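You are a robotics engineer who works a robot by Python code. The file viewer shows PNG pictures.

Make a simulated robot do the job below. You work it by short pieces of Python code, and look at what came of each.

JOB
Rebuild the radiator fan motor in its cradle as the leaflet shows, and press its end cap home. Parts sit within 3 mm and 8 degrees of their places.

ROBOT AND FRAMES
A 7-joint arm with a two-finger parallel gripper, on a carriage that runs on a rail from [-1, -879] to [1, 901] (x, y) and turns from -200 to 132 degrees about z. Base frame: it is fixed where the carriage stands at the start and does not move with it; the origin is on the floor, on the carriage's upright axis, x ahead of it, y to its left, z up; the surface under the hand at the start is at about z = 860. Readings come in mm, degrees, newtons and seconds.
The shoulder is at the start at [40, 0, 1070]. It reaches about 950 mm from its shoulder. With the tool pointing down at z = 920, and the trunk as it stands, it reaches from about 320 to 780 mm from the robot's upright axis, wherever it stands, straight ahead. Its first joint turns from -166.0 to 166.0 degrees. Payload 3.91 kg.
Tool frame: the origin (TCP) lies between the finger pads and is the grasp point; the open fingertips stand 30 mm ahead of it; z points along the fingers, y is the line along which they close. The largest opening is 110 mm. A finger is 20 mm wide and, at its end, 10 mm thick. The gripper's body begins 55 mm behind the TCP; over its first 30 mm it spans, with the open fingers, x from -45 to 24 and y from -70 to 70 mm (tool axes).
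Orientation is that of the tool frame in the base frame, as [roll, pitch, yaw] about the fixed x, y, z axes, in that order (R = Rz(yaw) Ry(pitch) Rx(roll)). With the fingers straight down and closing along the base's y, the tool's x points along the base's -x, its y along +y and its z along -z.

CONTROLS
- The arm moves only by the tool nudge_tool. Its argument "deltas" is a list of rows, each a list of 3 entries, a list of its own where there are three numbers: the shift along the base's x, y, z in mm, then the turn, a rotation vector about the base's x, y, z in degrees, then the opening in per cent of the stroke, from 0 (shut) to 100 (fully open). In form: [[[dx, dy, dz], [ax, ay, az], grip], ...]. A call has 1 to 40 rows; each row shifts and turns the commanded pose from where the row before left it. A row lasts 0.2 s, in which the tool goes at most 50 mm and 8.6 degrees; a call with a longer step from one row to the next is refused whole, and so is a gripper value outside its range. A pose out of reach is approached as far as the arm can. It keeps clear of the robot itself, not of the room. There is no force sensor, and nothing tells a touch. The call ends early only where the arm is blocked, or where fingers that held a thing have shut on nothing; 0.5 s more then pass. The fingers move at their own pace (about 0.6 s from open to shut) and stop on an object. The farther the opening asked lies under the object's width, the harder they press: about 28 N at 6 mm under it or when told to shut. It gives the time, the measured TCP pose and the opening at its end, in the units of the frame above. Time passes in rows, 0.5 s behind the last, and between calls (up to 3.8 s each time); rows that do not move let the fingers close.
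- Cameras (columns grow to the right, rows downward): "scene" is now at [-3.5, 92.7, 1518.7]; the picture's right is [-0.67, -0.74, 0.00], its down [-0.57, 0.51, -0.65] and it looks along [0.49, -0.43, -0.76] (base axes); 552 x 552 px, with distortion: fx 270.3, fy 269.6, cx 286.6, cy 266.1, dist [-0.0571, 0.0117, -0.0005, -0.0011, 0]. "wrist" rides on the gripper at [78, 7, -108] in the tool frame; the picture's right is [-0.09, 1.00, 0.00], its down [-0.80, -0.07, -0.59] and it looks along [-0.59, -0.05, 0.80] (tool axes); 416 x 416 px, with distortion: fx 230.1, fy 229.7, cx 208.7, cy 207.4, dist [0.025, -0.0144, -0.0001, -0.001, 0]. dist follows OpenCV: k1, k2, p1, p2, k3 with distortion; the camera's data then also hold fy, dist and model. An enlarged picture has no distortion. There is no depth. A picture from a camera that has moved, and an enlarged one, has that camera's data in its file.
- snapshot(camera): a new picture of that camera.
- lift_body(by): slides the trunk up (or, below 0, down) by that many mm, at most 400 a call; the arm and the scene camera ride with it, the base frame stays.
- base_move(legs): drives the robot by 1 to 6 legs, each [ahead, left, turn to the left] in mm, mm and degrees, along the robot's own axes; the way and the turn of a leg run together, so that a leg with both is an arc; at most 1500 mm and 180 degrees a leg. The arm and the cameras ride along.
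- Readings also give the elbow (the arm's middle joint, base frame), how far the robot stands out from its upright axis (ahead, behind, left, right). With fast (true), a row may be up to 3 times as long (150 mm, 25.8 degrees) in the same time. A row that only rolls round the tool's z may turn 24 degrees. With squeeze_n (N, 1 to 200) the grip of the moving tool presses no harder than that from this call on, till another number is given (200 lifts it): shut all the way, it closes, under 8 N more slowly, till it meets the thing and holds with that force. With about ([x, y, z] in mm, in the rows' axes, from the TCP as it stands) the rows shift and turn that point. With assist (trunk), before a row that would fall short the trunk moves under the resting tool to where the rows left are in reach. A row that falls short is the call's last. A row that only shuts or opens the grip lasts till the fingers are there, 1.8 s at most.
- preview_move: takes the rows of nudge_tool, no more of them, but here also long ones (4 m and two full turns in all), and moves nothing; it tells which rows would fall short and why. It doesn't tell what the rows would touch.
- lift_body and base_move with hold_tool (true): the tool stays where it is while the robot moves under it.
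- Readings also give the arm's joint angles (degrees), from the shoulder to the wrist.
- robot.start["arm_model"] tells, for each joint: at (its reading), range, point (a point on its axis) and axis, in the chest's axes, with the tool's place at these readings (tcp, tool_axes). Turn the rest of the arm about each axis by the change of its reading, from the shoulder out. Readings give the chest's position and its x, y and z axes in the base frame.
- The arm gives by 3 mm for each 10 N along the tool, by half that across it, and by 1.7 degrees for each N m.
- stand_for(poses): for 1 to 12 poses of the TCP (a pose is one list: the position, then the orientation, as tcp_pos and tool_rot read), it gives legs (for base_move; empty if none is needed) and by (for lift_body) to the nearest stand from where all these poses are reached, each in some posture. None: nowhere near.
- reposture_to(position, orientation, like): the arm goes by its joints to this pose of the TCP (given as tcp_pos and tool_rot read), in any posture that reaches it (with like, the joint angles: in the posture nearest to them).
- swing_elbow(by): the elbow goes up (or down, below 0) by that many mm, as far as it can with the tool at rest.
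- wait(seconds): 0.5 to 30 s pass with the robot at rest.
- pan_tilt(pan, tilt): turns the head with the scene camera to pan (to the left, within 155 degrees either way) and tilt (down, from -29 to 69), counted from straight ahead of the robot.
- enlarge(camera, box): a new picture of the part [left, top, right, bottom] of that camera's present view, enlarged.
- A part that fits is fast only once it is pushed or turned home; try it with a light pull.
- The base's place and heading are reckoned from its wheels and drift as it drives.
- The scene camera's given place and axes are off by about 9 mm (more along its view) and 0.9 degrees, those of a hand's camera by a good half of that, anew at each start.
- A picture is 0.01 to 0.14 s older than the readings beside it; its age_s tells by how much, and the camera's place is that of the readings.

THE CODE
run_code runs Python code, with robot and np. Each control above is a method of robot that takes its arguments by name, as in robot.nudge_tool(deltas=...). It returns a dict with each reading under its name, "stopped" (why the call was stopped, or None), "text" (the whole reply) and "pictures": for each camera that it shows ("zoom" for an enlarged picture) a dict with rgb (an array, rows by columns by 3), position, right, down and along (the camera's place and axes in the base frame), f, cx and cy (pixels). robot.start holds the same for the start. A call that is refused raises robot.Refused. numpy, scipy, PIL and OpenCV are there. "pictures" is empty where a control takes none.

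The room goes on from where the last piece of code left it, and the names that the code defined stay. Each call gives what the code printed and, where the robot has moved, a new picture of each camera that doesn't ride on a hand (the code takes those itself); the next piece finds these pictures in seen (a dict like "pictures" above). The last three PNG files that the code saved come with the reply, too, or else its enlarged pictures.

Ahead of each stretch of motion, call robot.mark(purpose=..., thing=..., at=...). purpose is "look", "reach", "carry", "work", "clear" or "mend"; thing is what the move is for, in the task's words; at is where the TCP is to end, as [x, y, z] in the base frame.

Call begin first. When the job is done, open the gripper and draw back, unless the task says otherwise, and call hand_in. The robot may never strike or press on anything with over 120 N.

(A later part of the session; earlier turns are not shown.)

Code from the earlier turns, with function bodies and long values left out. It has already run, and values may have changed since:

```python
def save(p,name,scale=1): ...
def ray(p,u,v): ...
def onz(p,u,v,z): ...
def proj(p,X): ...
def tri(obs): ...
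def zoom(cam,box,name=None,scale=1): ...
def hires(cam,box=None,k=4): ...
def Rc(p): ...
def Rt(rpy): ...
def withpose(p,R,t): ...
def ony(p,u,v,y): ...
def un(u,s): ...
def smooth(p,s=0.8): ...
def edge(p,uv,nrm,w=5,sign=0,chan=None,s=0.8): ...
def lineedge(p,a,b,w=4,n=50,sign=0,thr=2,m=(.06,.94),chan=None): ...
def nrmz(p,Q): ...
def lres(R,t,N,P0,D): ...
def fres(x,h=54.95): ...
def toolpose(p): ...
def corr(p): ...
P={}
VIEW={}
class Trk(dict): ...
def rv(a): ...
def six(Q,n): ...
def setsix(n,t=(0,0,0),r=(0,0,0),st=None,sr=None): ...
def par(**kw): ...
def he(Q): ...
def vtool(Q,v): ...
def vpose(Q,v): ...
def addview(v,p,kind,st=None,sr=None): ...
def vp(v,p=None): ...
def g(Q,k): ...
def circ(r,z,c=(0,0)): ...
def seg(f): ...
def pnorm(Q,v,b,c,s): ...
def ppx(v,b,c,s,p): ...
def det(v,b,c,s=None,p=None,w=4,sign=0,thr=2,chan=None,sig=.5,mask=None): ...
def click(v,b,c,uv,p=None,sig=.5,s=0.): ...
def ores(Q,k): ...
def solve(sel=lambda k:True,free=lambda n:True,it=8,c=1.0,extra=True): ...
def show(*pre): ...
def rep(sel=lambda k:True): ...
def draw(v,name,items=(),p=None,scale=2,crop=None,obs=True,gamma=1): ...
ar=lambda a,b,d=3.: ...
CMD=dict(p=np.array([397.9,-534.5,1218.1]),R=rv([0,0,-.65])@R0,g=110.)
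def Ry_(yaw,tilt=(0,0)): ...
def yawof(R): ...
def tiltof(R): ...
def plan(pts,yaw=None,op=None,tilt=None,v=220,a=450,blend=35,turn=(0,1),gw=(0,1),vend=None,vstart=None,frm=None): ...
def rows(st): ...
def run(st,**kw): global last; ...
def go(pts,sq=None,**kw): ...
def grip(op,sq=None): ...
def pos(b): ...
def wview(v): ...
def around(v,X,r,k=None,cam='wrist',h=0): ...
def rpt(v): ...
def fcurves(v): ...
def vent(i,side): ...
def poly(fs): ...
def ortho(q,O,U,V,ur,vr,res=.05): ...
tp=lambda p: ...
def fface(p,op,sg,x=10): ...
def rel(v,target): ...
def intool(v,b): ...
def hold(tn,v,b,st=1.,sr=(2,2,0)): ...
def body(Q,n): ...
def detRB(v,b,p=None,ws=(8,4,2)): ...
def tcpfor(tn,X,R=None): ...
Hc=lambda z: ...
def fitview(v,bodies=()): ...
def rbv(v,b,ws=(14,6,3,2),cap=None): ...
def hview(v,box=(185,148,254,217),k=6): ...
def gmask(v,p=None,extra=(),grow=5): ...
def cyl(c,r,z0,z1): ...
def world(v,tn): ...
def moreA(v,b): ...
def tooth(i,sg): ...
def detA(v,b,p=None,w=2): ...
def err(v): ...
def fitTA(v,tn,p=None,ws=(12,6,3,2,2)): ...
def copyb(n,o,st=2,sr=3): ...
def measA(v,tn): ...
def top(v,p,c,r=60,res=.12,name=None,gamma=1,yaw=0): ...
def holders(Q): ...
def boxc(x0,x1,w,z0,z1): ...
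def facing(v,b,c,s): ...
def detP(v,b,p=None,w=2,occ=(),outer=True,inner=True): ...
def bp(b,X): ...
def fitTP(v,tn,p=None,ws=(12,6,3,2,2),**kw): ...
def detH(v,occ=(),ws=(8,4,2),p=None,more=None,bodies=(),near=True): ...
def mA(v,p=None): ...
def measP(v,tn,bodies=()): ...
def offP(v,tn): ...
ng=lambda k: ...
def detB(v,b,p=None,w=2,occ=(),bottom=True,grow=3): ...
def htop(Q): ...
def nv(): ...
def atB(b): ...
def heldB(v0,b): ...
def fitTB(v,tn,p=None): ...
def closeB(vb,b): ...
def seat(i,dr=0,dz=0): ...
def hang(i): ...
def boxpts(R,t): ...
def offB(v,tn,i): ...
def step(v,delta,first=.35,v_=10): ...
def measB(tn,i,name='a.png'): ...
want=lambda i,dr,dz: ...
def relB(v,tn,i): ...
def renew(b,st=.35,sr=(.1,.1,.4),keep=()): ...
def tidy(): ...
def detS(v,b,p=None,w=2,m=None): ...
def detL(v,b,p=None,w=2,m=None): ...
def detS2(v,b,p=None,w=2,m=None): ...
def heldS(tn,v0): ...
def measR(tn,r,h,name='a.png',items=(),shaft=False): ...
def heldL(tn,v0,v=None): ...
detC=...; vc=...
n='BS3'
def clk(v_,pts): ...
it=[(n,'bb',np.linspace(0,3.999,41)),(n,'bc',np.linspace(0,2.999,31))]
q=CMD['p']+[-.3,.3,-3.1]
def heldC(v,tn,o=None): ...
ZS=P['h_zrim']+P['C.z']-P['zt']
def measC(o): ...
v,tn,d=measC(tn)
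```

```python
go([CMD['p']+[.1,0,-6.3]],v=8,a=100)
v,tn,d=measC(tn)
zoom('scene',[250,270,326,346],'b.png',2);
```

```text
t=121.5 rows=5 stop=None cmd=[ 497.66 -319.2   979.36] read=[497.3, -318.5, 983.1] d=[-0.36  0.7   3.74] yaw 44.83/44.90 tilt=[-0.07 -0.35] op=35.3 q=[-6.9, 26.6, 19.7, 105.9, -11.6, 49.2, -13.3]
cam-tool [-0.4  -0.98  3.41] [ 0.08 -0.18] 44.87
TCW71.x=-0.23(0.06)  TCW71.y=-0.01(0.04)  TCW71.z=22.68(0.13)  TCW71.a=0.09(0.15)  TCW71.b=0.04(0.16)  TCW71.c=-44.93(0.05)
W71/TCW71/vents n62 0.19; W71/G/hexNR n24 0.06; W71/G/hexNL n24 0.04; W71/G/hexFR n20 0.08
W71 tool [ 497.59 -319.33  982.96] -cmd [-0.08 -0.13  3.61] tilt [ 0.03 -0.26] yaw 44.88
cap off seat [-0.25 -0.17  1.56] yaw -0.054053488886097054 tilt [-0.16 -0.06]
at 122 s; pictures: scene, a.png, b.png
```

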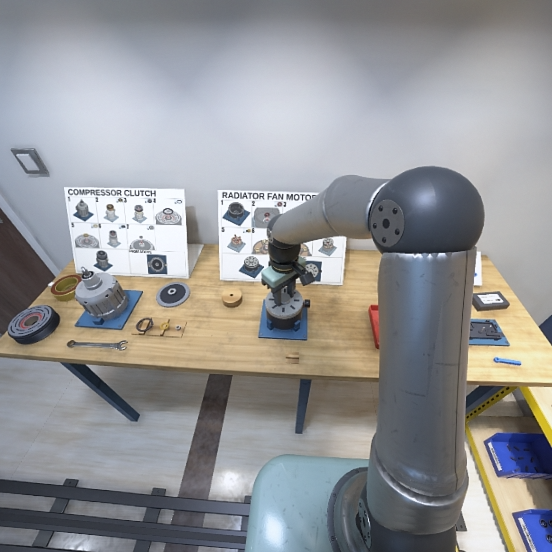

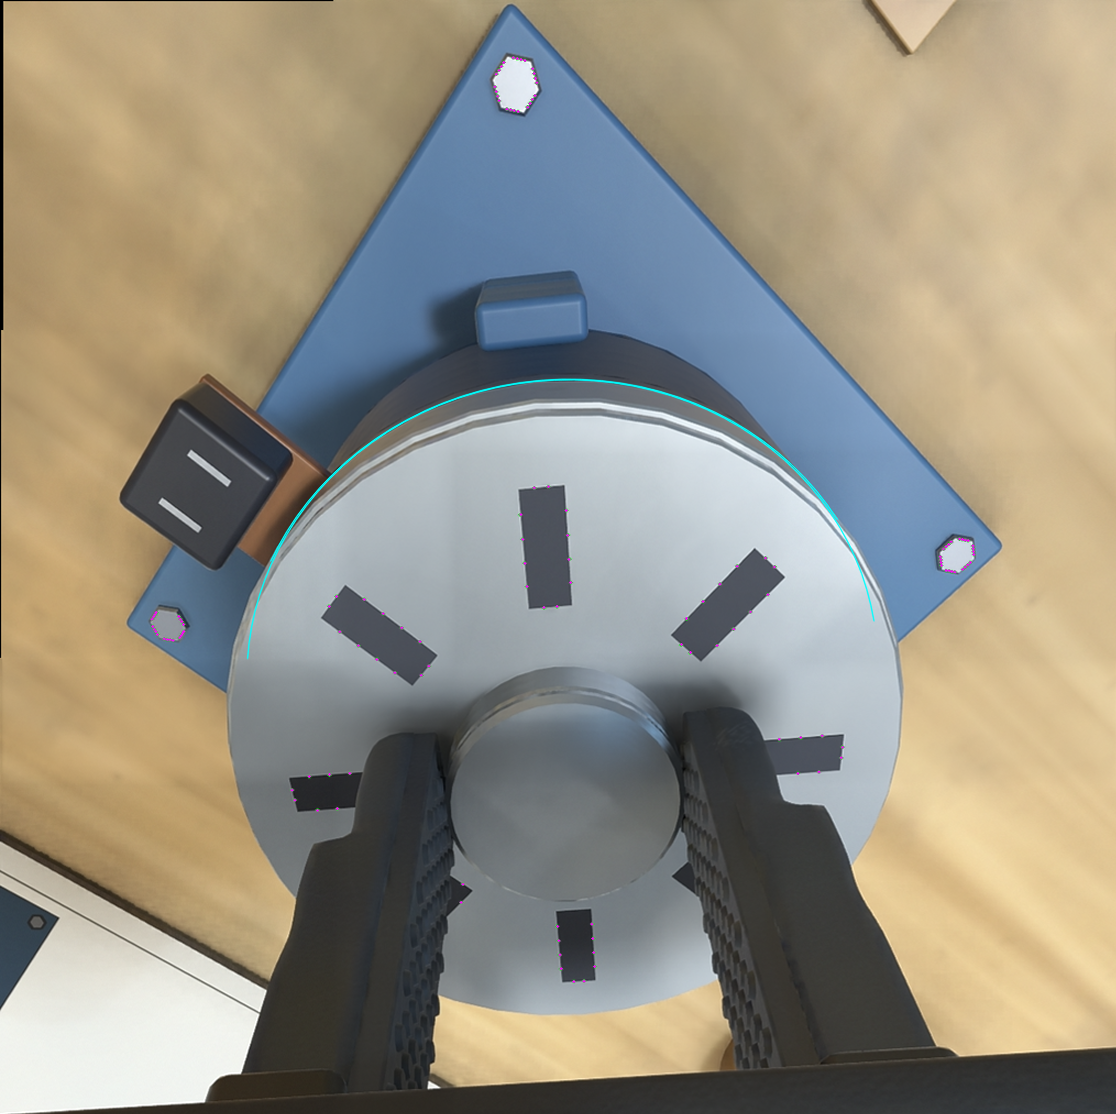

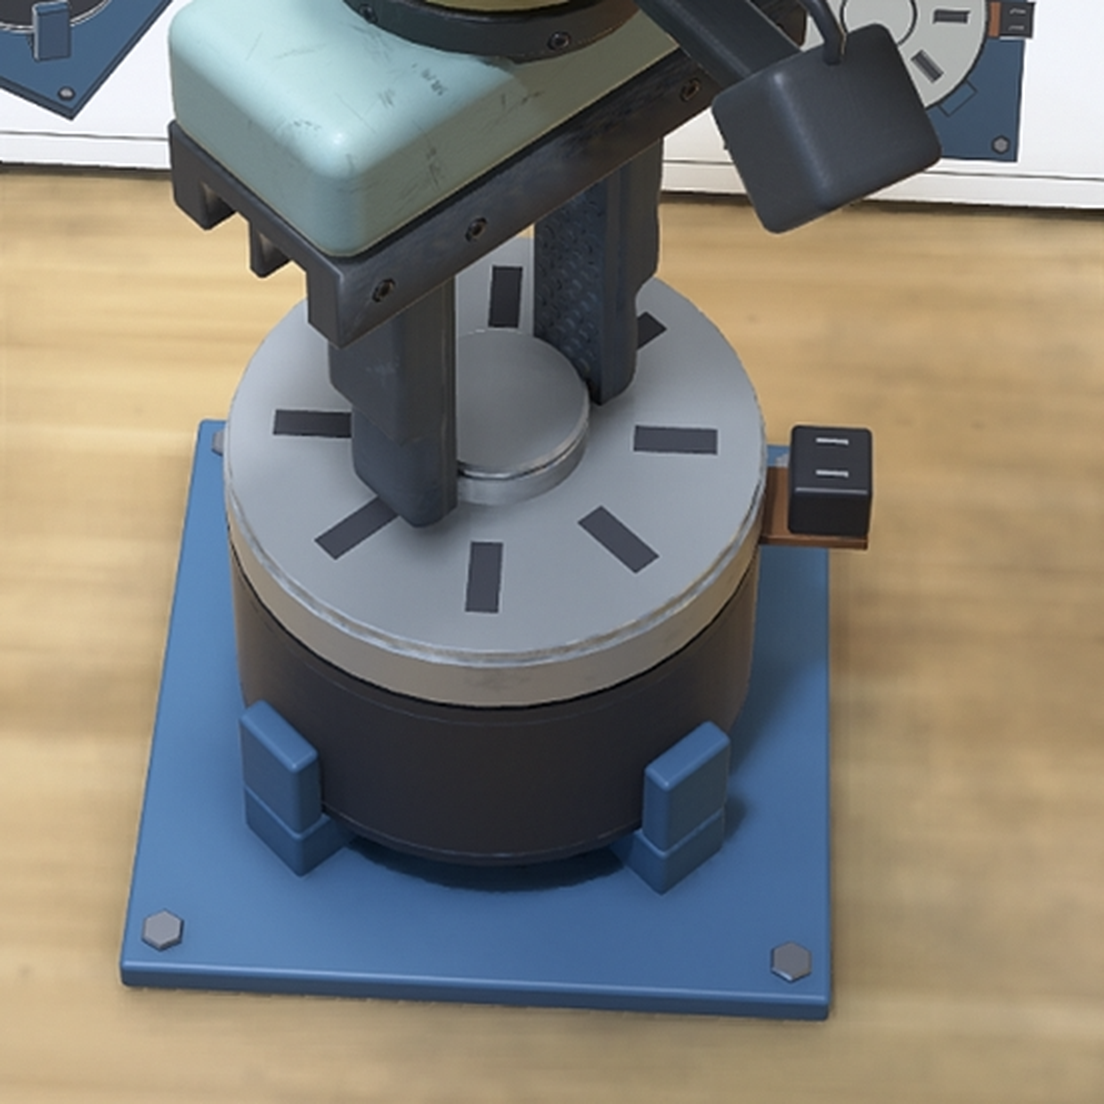

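```python
robot.mark(purpose='work',thing='end cap',at=tcpfor(tn,Hc(ZS)).tolist())
go([CMD['p']+[.1,.1,-8.5]],v=8,a=100)
v,tn,d=measC(tn)
zoom('scene',[250,270,326,346],'b.png',2);
```

```text
t=122.8 rows=6 stop=None cmd=[ 497.76 -319.1   970.86] read=[498.0, -318.8, 981.3] d=[ 0.24  0.3  10.44] yaw 44.83/44.90 tilt=[-0.07 -0.35] op=35.3 q=[-7.0, 27.0, 19.6, 105.8, -11.7, 49.0, -13.2]
cam-tool [1.33 0.91 8.93] [ 0.01 -0.16] 44.79
TCW72.x=0.09(0.06)  TCW72.y=-0.01(0.04)  TCW72.z=21.32(0.13)  TCW72.a=0.10(0.15)  TCW72.b=0.09(0.16)  TCW72.c=-44.93(0.05)
W72/TCW72/vents n62 0.18; W72/G/hexNR n24 0.06; W72/G/hexNL n24 0.05; W72/G/hexFR n20 0.08
W72 tool [ 498.15 -318.82  980.55] -cmd [0.38 0.28 9.69] tilt [-0.03 -0.19] yaw 44.88
cap off seat [0.04 0.08 0.51] yaw -0.048800044948039176 tilt [-0.05  0.02]
at 123 s; pictures: scene, a.png, b.png
```

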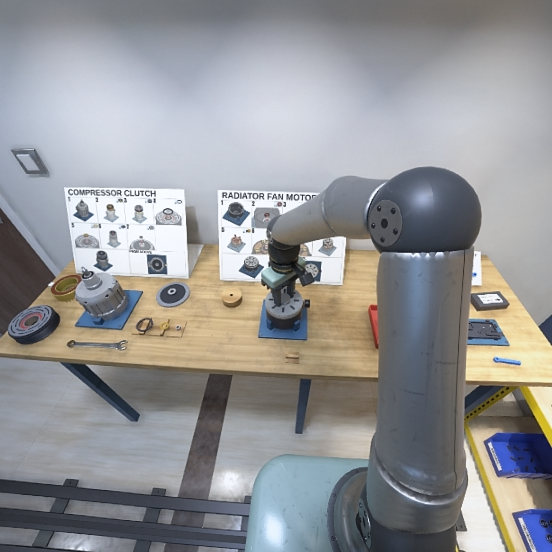

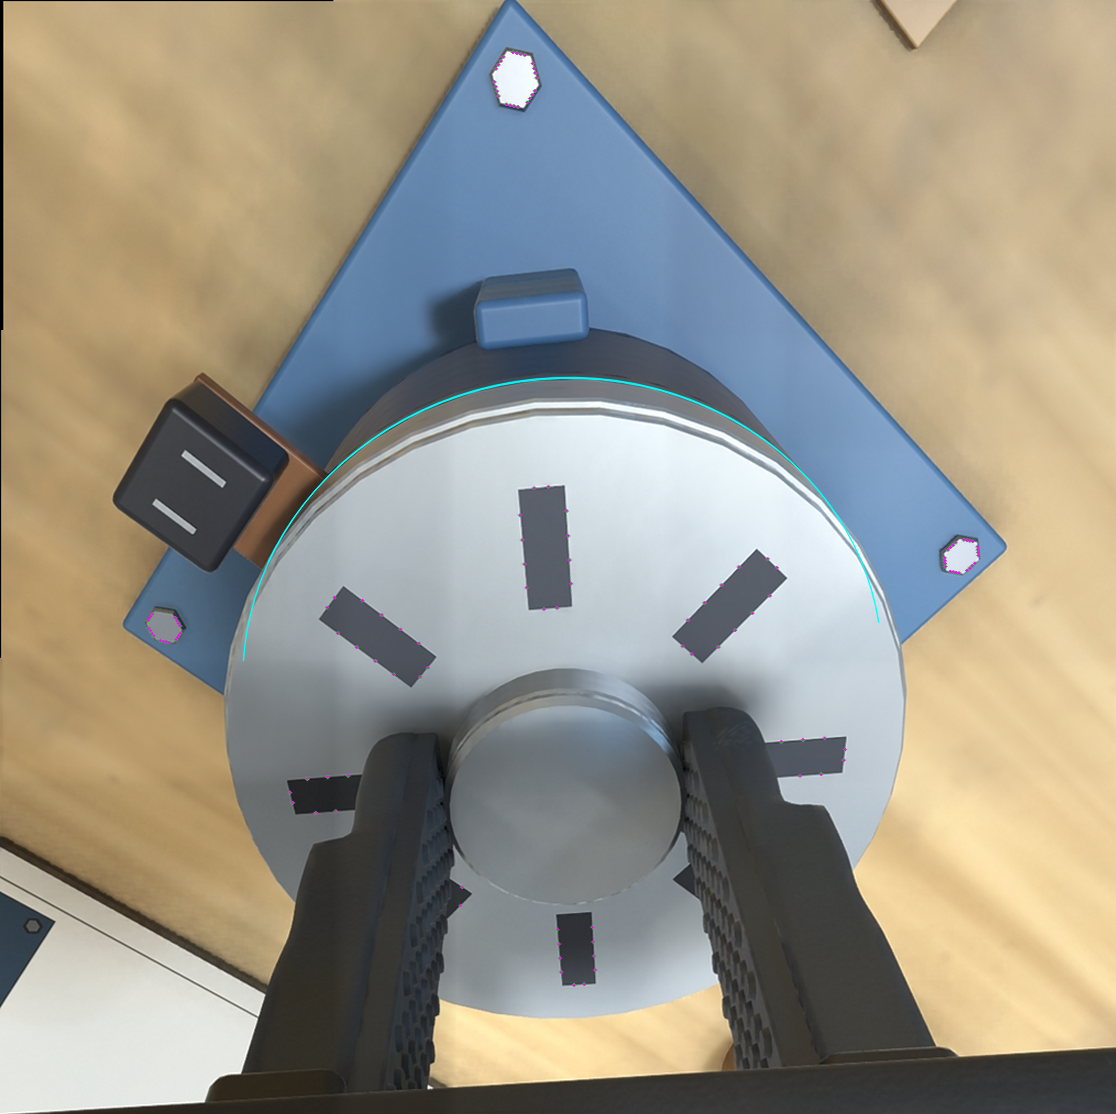

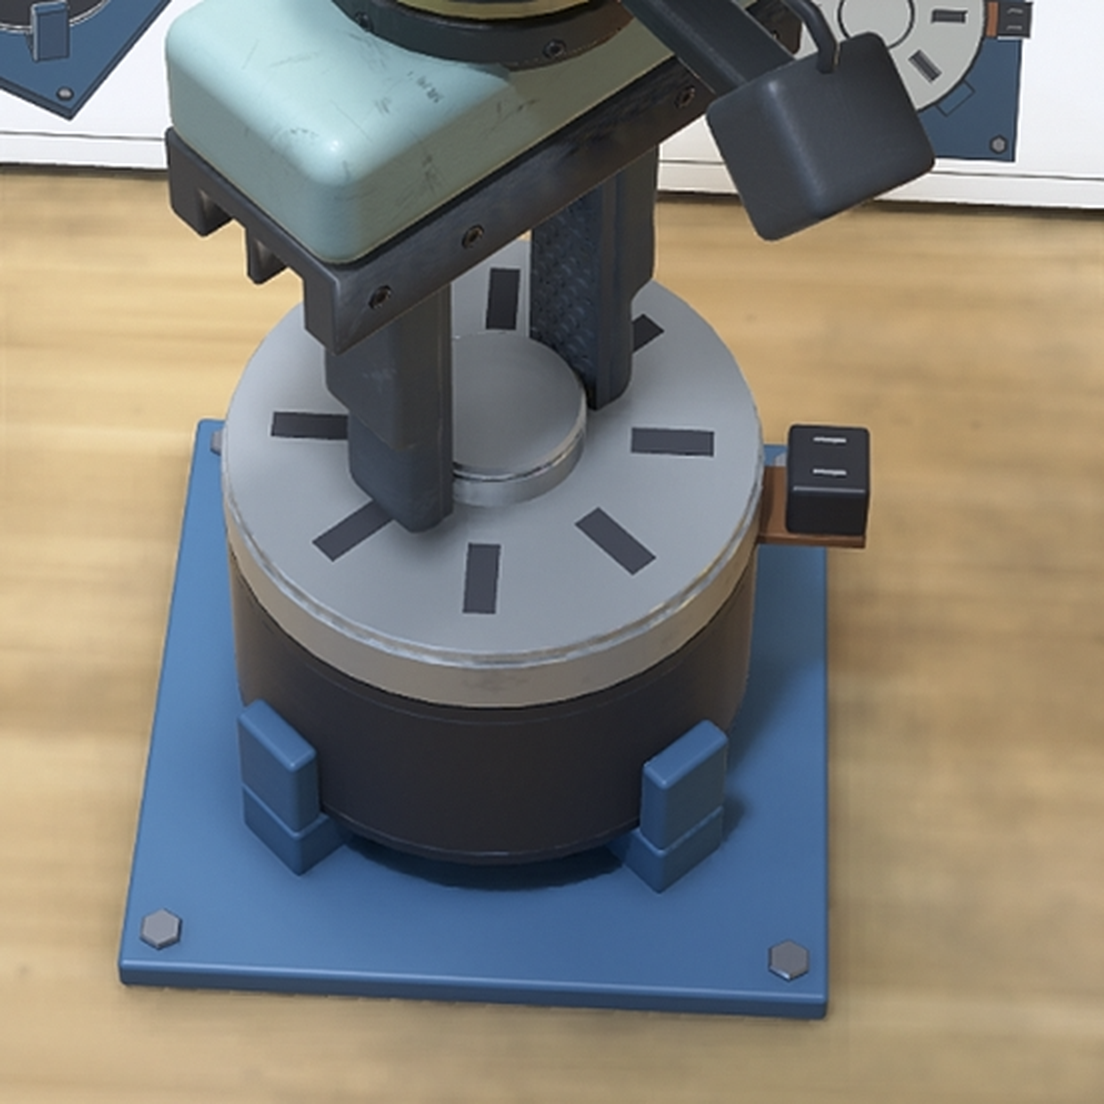

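```python
go([CMD['p']+[0,0,-4.7]],v=10,a=100)
v,tn,d=measC(tn)
```

```text
t=123.6 rows=3 stop=None cmd=[ 497.76 -319.1   966.16] read=[498.0, -318.8, 981.3] d=[ 0.24  0.3  15.14] yaw 44.83/44.90 tilt=[ 0.14 -0.28] op=35.3 q=[-7.0, 27.0, 19.7, 105.8, -11.7, 48.9, -13.3]
cam-tool [ 0.13  0.47 14.82] [ 0.07 -0.29] 44.84
TCW73.x=0.09(0.06)  TCW73.y=-0.01(0.04)  TCW73.z=21.25(0.13)  TCW73.a=0.06(0.15)  TCW73.b=0.21(0.16)  TCW73.c=-44.95(0.05)
W73/TCW73/vents n62 0.20; W73/G/hexNR n24 0.06; W73/G/hexNL n24 0.07; W73/G/hexFR n22 0.10
W73 tool [ 498.07 -318.92  980.51] -cmd [ 0.31  0.18 14.36] tilt [ 0.11 -0.26] yaw 44.9
cap off seat [-0.    0.03  0.54] yaw -0.04766355700397869 tilt [-0.08 -0.01]
at 124 s; pictures: scene, a.png
```

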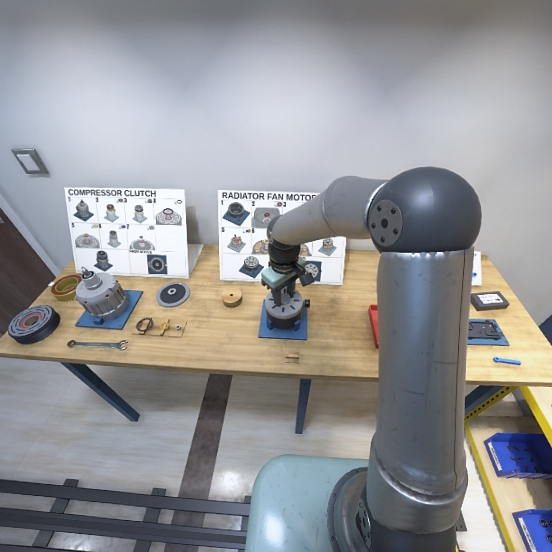

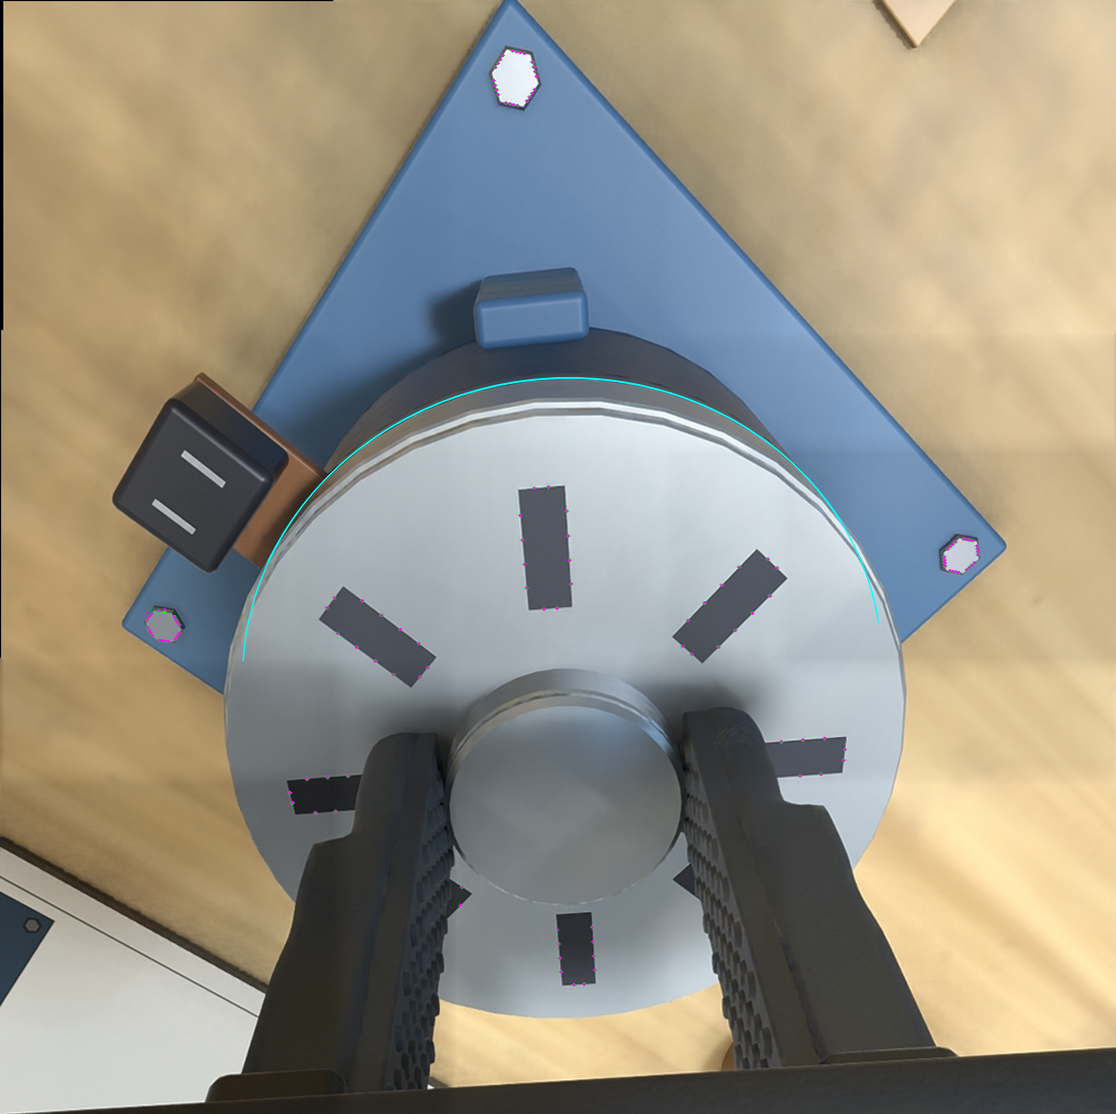

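```python
robot.mark(purpose='work',thing='end cap (light pull to check)',at=[498,-319,981])
go([[CMD['p'][0],CMD['p'][1],983.3]],v=18,a=100,vend=(3,6))
v,tn,d=measC(tn)
zoom('scene',[250,270,326,346],'b.png',2);
```

```text
t=125.5 rows=8 stop=None cmd=[ 497.76 -319.1   983.3 ] read=[498.1, -318.8, 981.3] d=[ 0.34  0.3  -2.  ] yaw 44.83/44.90 tilt=[ 0.07 -0.07] op=35.3 q=[-7.0, 26.7, 19.6, 106.0, -11.6, 49.1, -13.3]
cam-tool [ 0.14  0.41 -2.92] [ 0.04 -0.04] 44.74
TCW74.x=0.11(0.06)  TCW74.y=-0.00(0.04)  TCW74.z=21.26(0.13)  TCW74.a=0.01(0.15)  TCW74.b=0.03(0.15)  TCW74.c=-44.93(0.05)
W74/TCW74/vents n62 0.18; W74/G/hexNR n24 0.05; W74/G/hexNL n24 0.06; W74/G/hexFR n20 0.07
W74 tool [ 498.21 -318.91  980.49] -cmd [ 0.44  0.19 -2.81] tilt [ 0.03 -0.07] yaw 44.88
cap off seat [0.04 0.   0.51] yaw -0.051935315570931666 tilt [-0.05 -0.01]
at 126 s; pictures: scene, a.png, b.png
```

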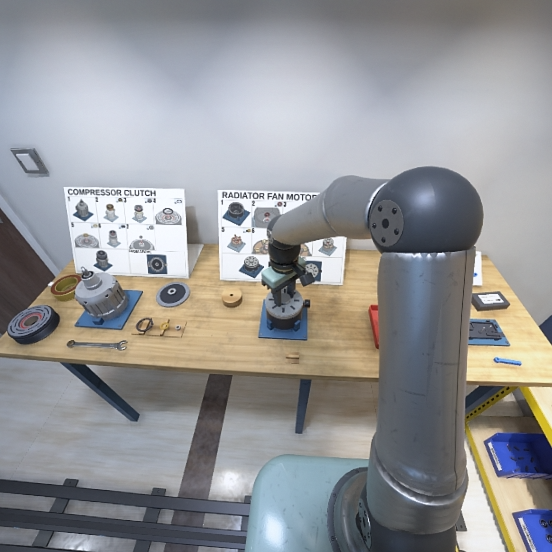

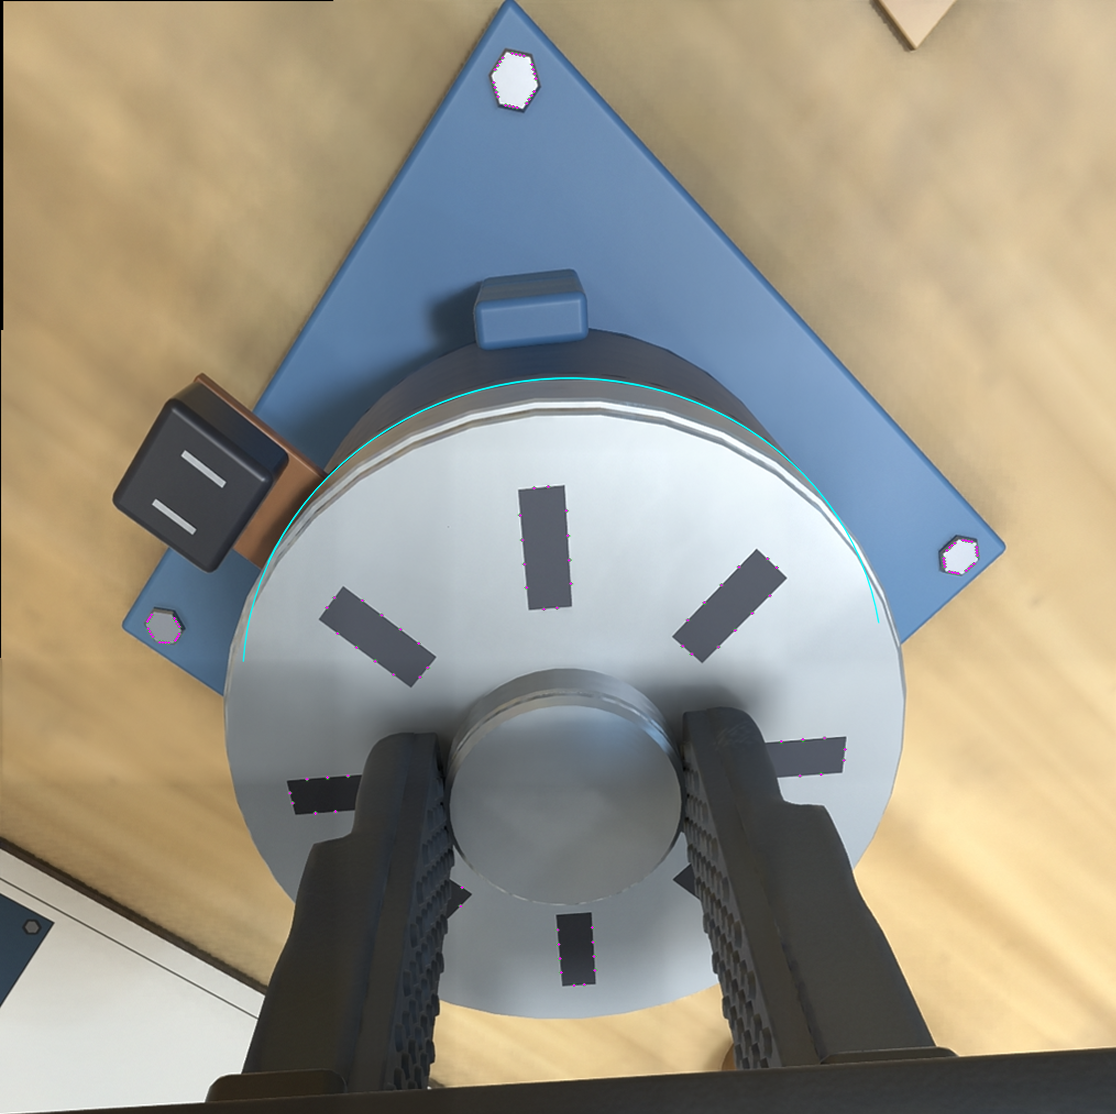

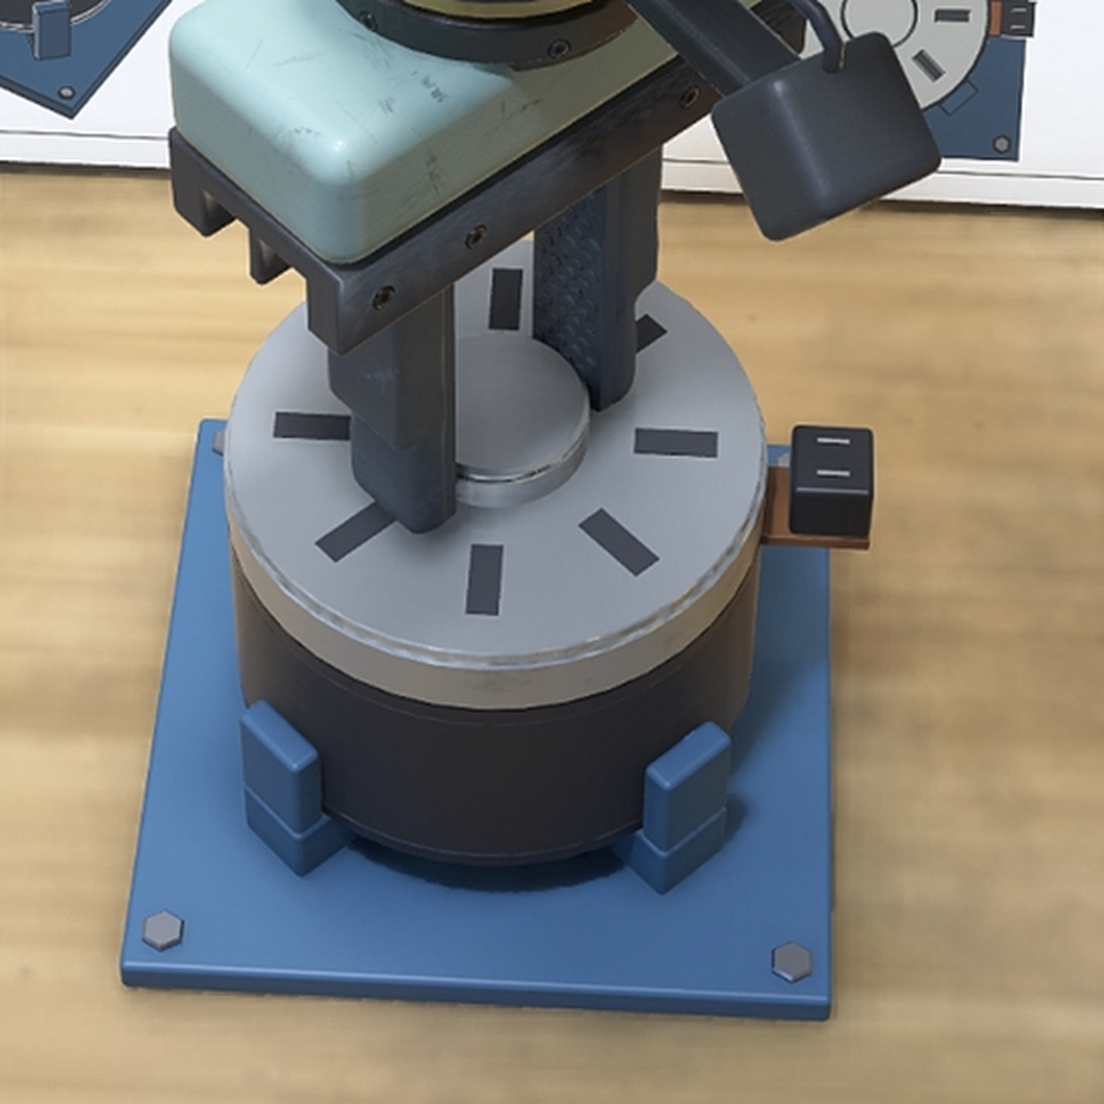

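```python
robot.mark(purpose='clear',thing='end cap',at=[455,-400,1130])
grip(52);c=CMD['p']
go([[c[0],c[1],1060],[455,-400,1130]],op=110,gw=(0,.6),blend=45,v=200,a=350)
v=nv();wview(v);VIEW[v]['pic']=around(v,Hc(868),100,k=4,h=90)
setsix('C2',Hc(ZS+.5),(0,0,0),st=2,sr=2)
detH(v,[cyl(pos('C2'),54,930,950)],ws=(10,5,2),near=False)
for w in(8,4,2): detC(v,'C2',w);solve(sel=lambda k:k[:2]==(v,'C2'),free=lambda n:n.startswith('C2.'),extra=False)
print(pos('C2')-Hc(ZS));show('C2');rep(lambda k:k[0]==v)
save(VIEW[v]['raw'],'a.png',2);zoom('scene',[205,215,365,375],'b.png',2);zoom('scene',[250,270,326,346],'c.png',2);
```

```text
t=126.1 rows=1 stop=None cmd=[ 497.76 -319.1   983.3 ] read=[498.8, -318.1, 983.0] d=[ 1.04  1.   -0.3 ] yaw 44.83/44.90 tilt=[ 0.07 -0.07] op=52.2 q=[-7.1, 26.7, 19.7, 105.7, -11.5, 49.3, -13.3]
t=128.2 rows=8 stop=None cmd=[ 455. -400. 1130.] read=[455.7, -397.8, 1130.2] d=[0.7 2.2 0.2] yaw 44.83/44.90 tilt=[ 0.14 -0.  ] op=110.3 q=[3.0, 7.2, 19.5, 106.6, -2.5, 66.6, -28.2]
cam-tool [ 1.64  2.51 -0.91] [ 0.09 -0.1 ] 44.84
[ 0.04 -0.02  0.6 ]
C2.x=498.16(0.20)  C2.y=-319.01(0.27)  C2.z=959.33(0.61)  C2.a=0.03(0.30)  C2.b=0.03(0.29)  C2.c=-0.01(0.11)
W75/G/hexNR n24 0.08; W75/G/hexNL n24 0.08; W75/G/hexFR n24 0.07; W75/C2/vents n92 0.11
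at 128 s; pictures: scene, a.png, b.png, c.png
```

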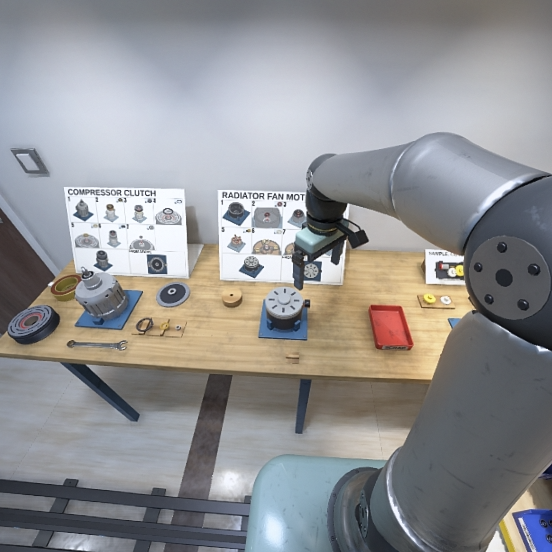

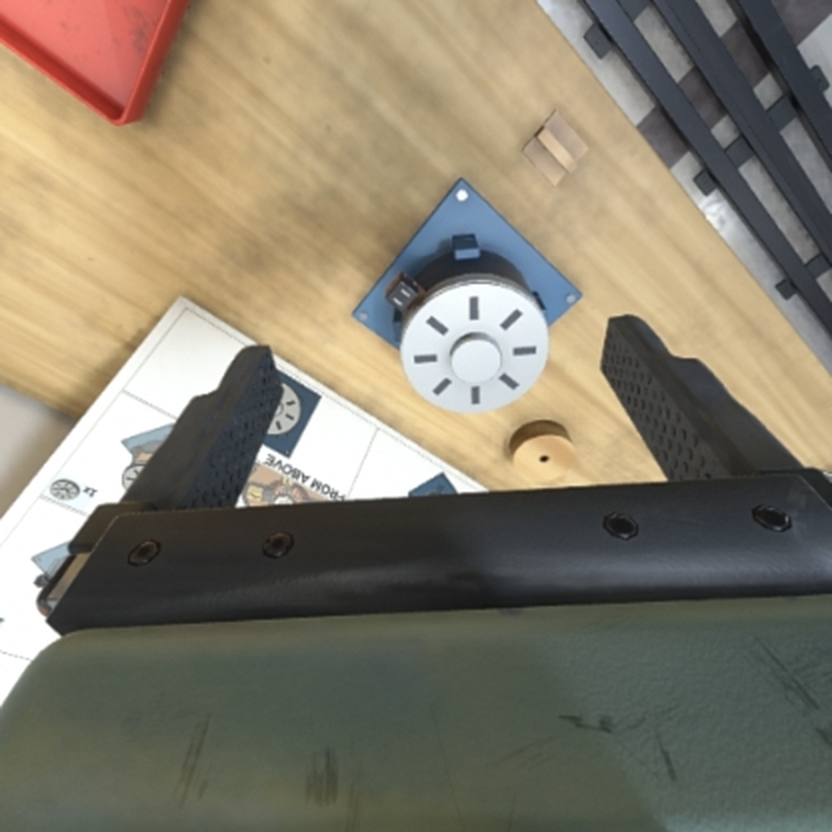

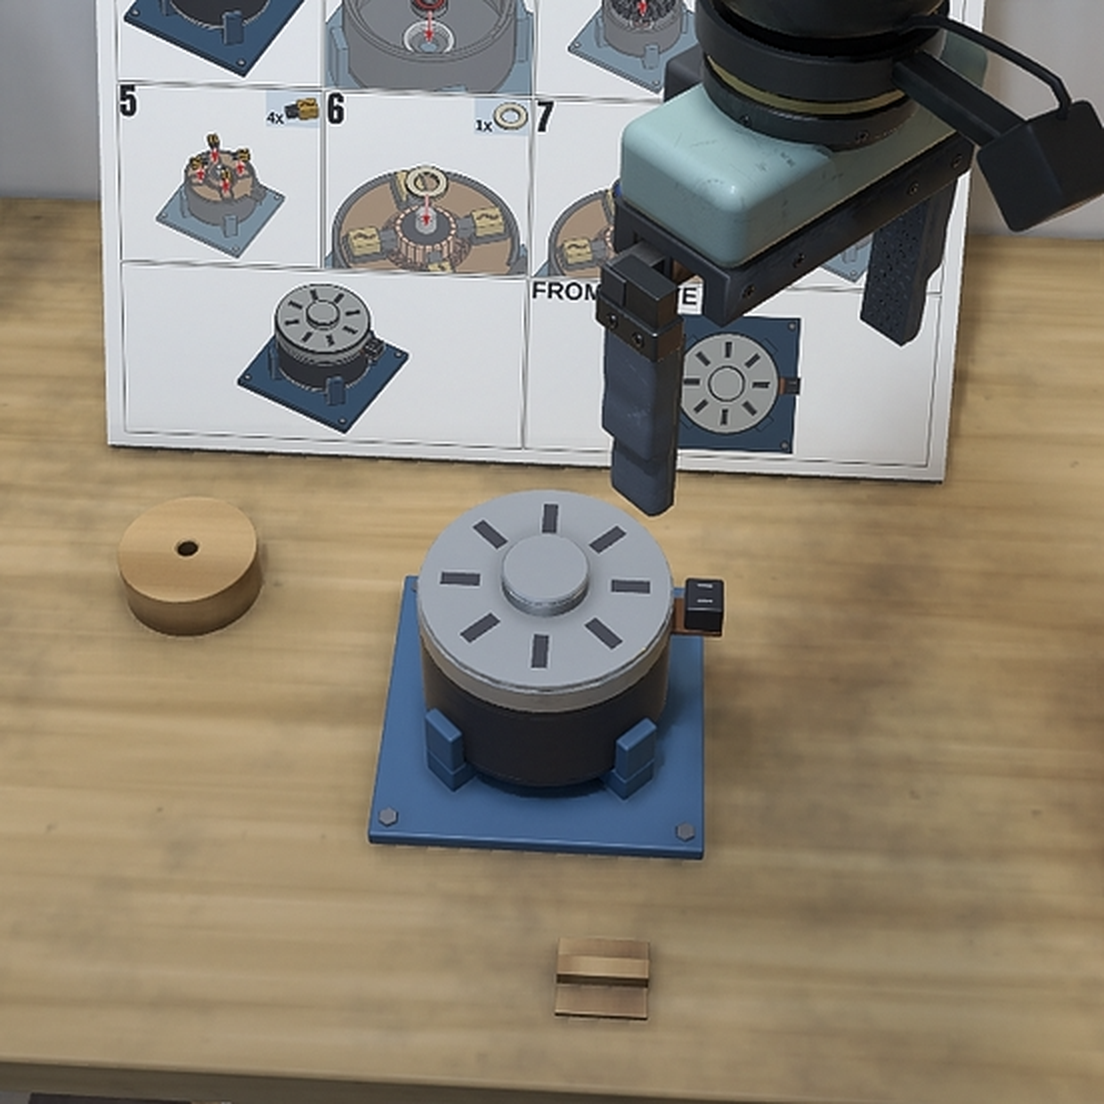

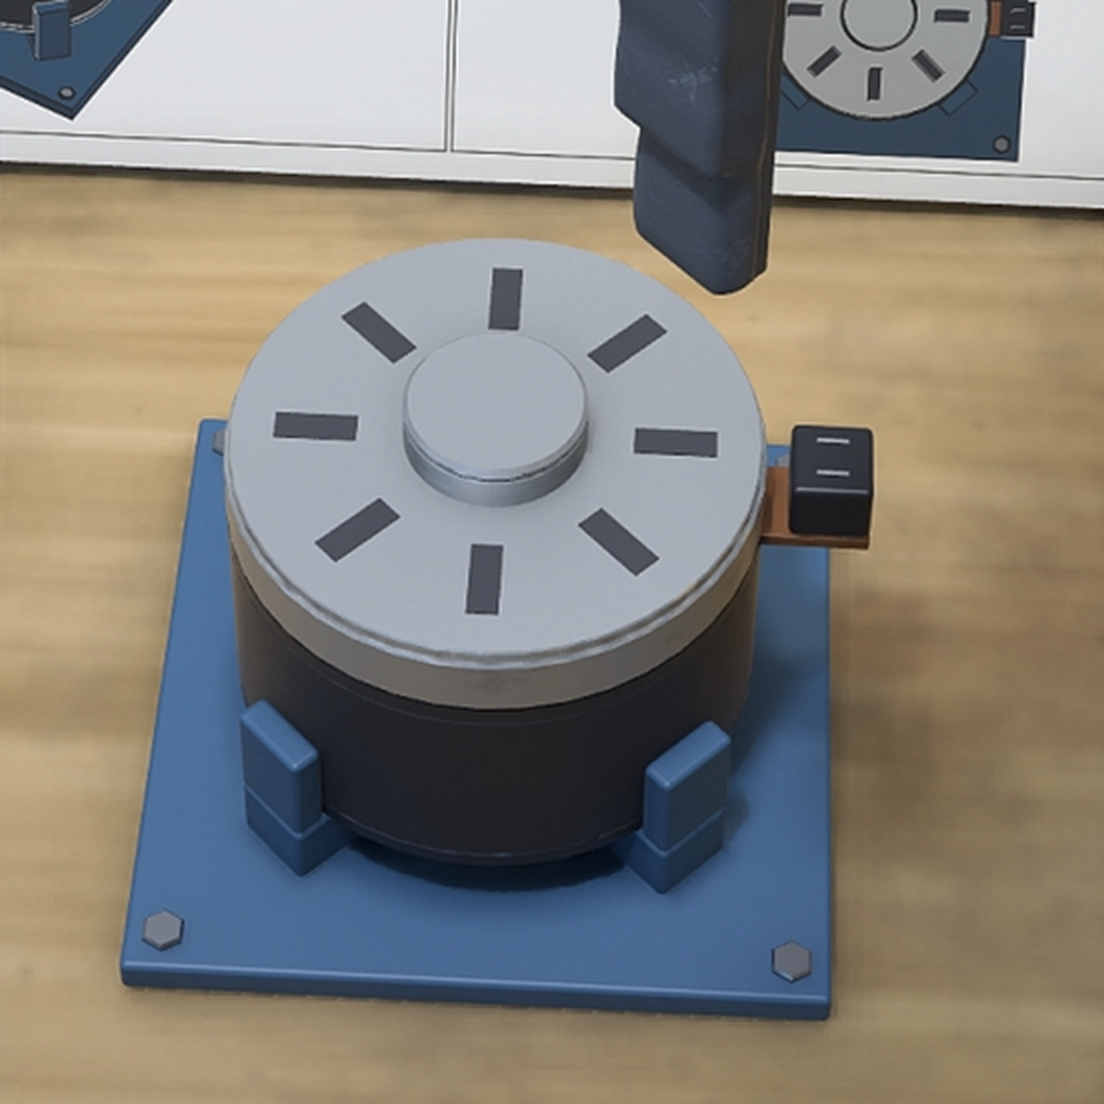

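Request:
hand_in()

```text
Handed in.
```

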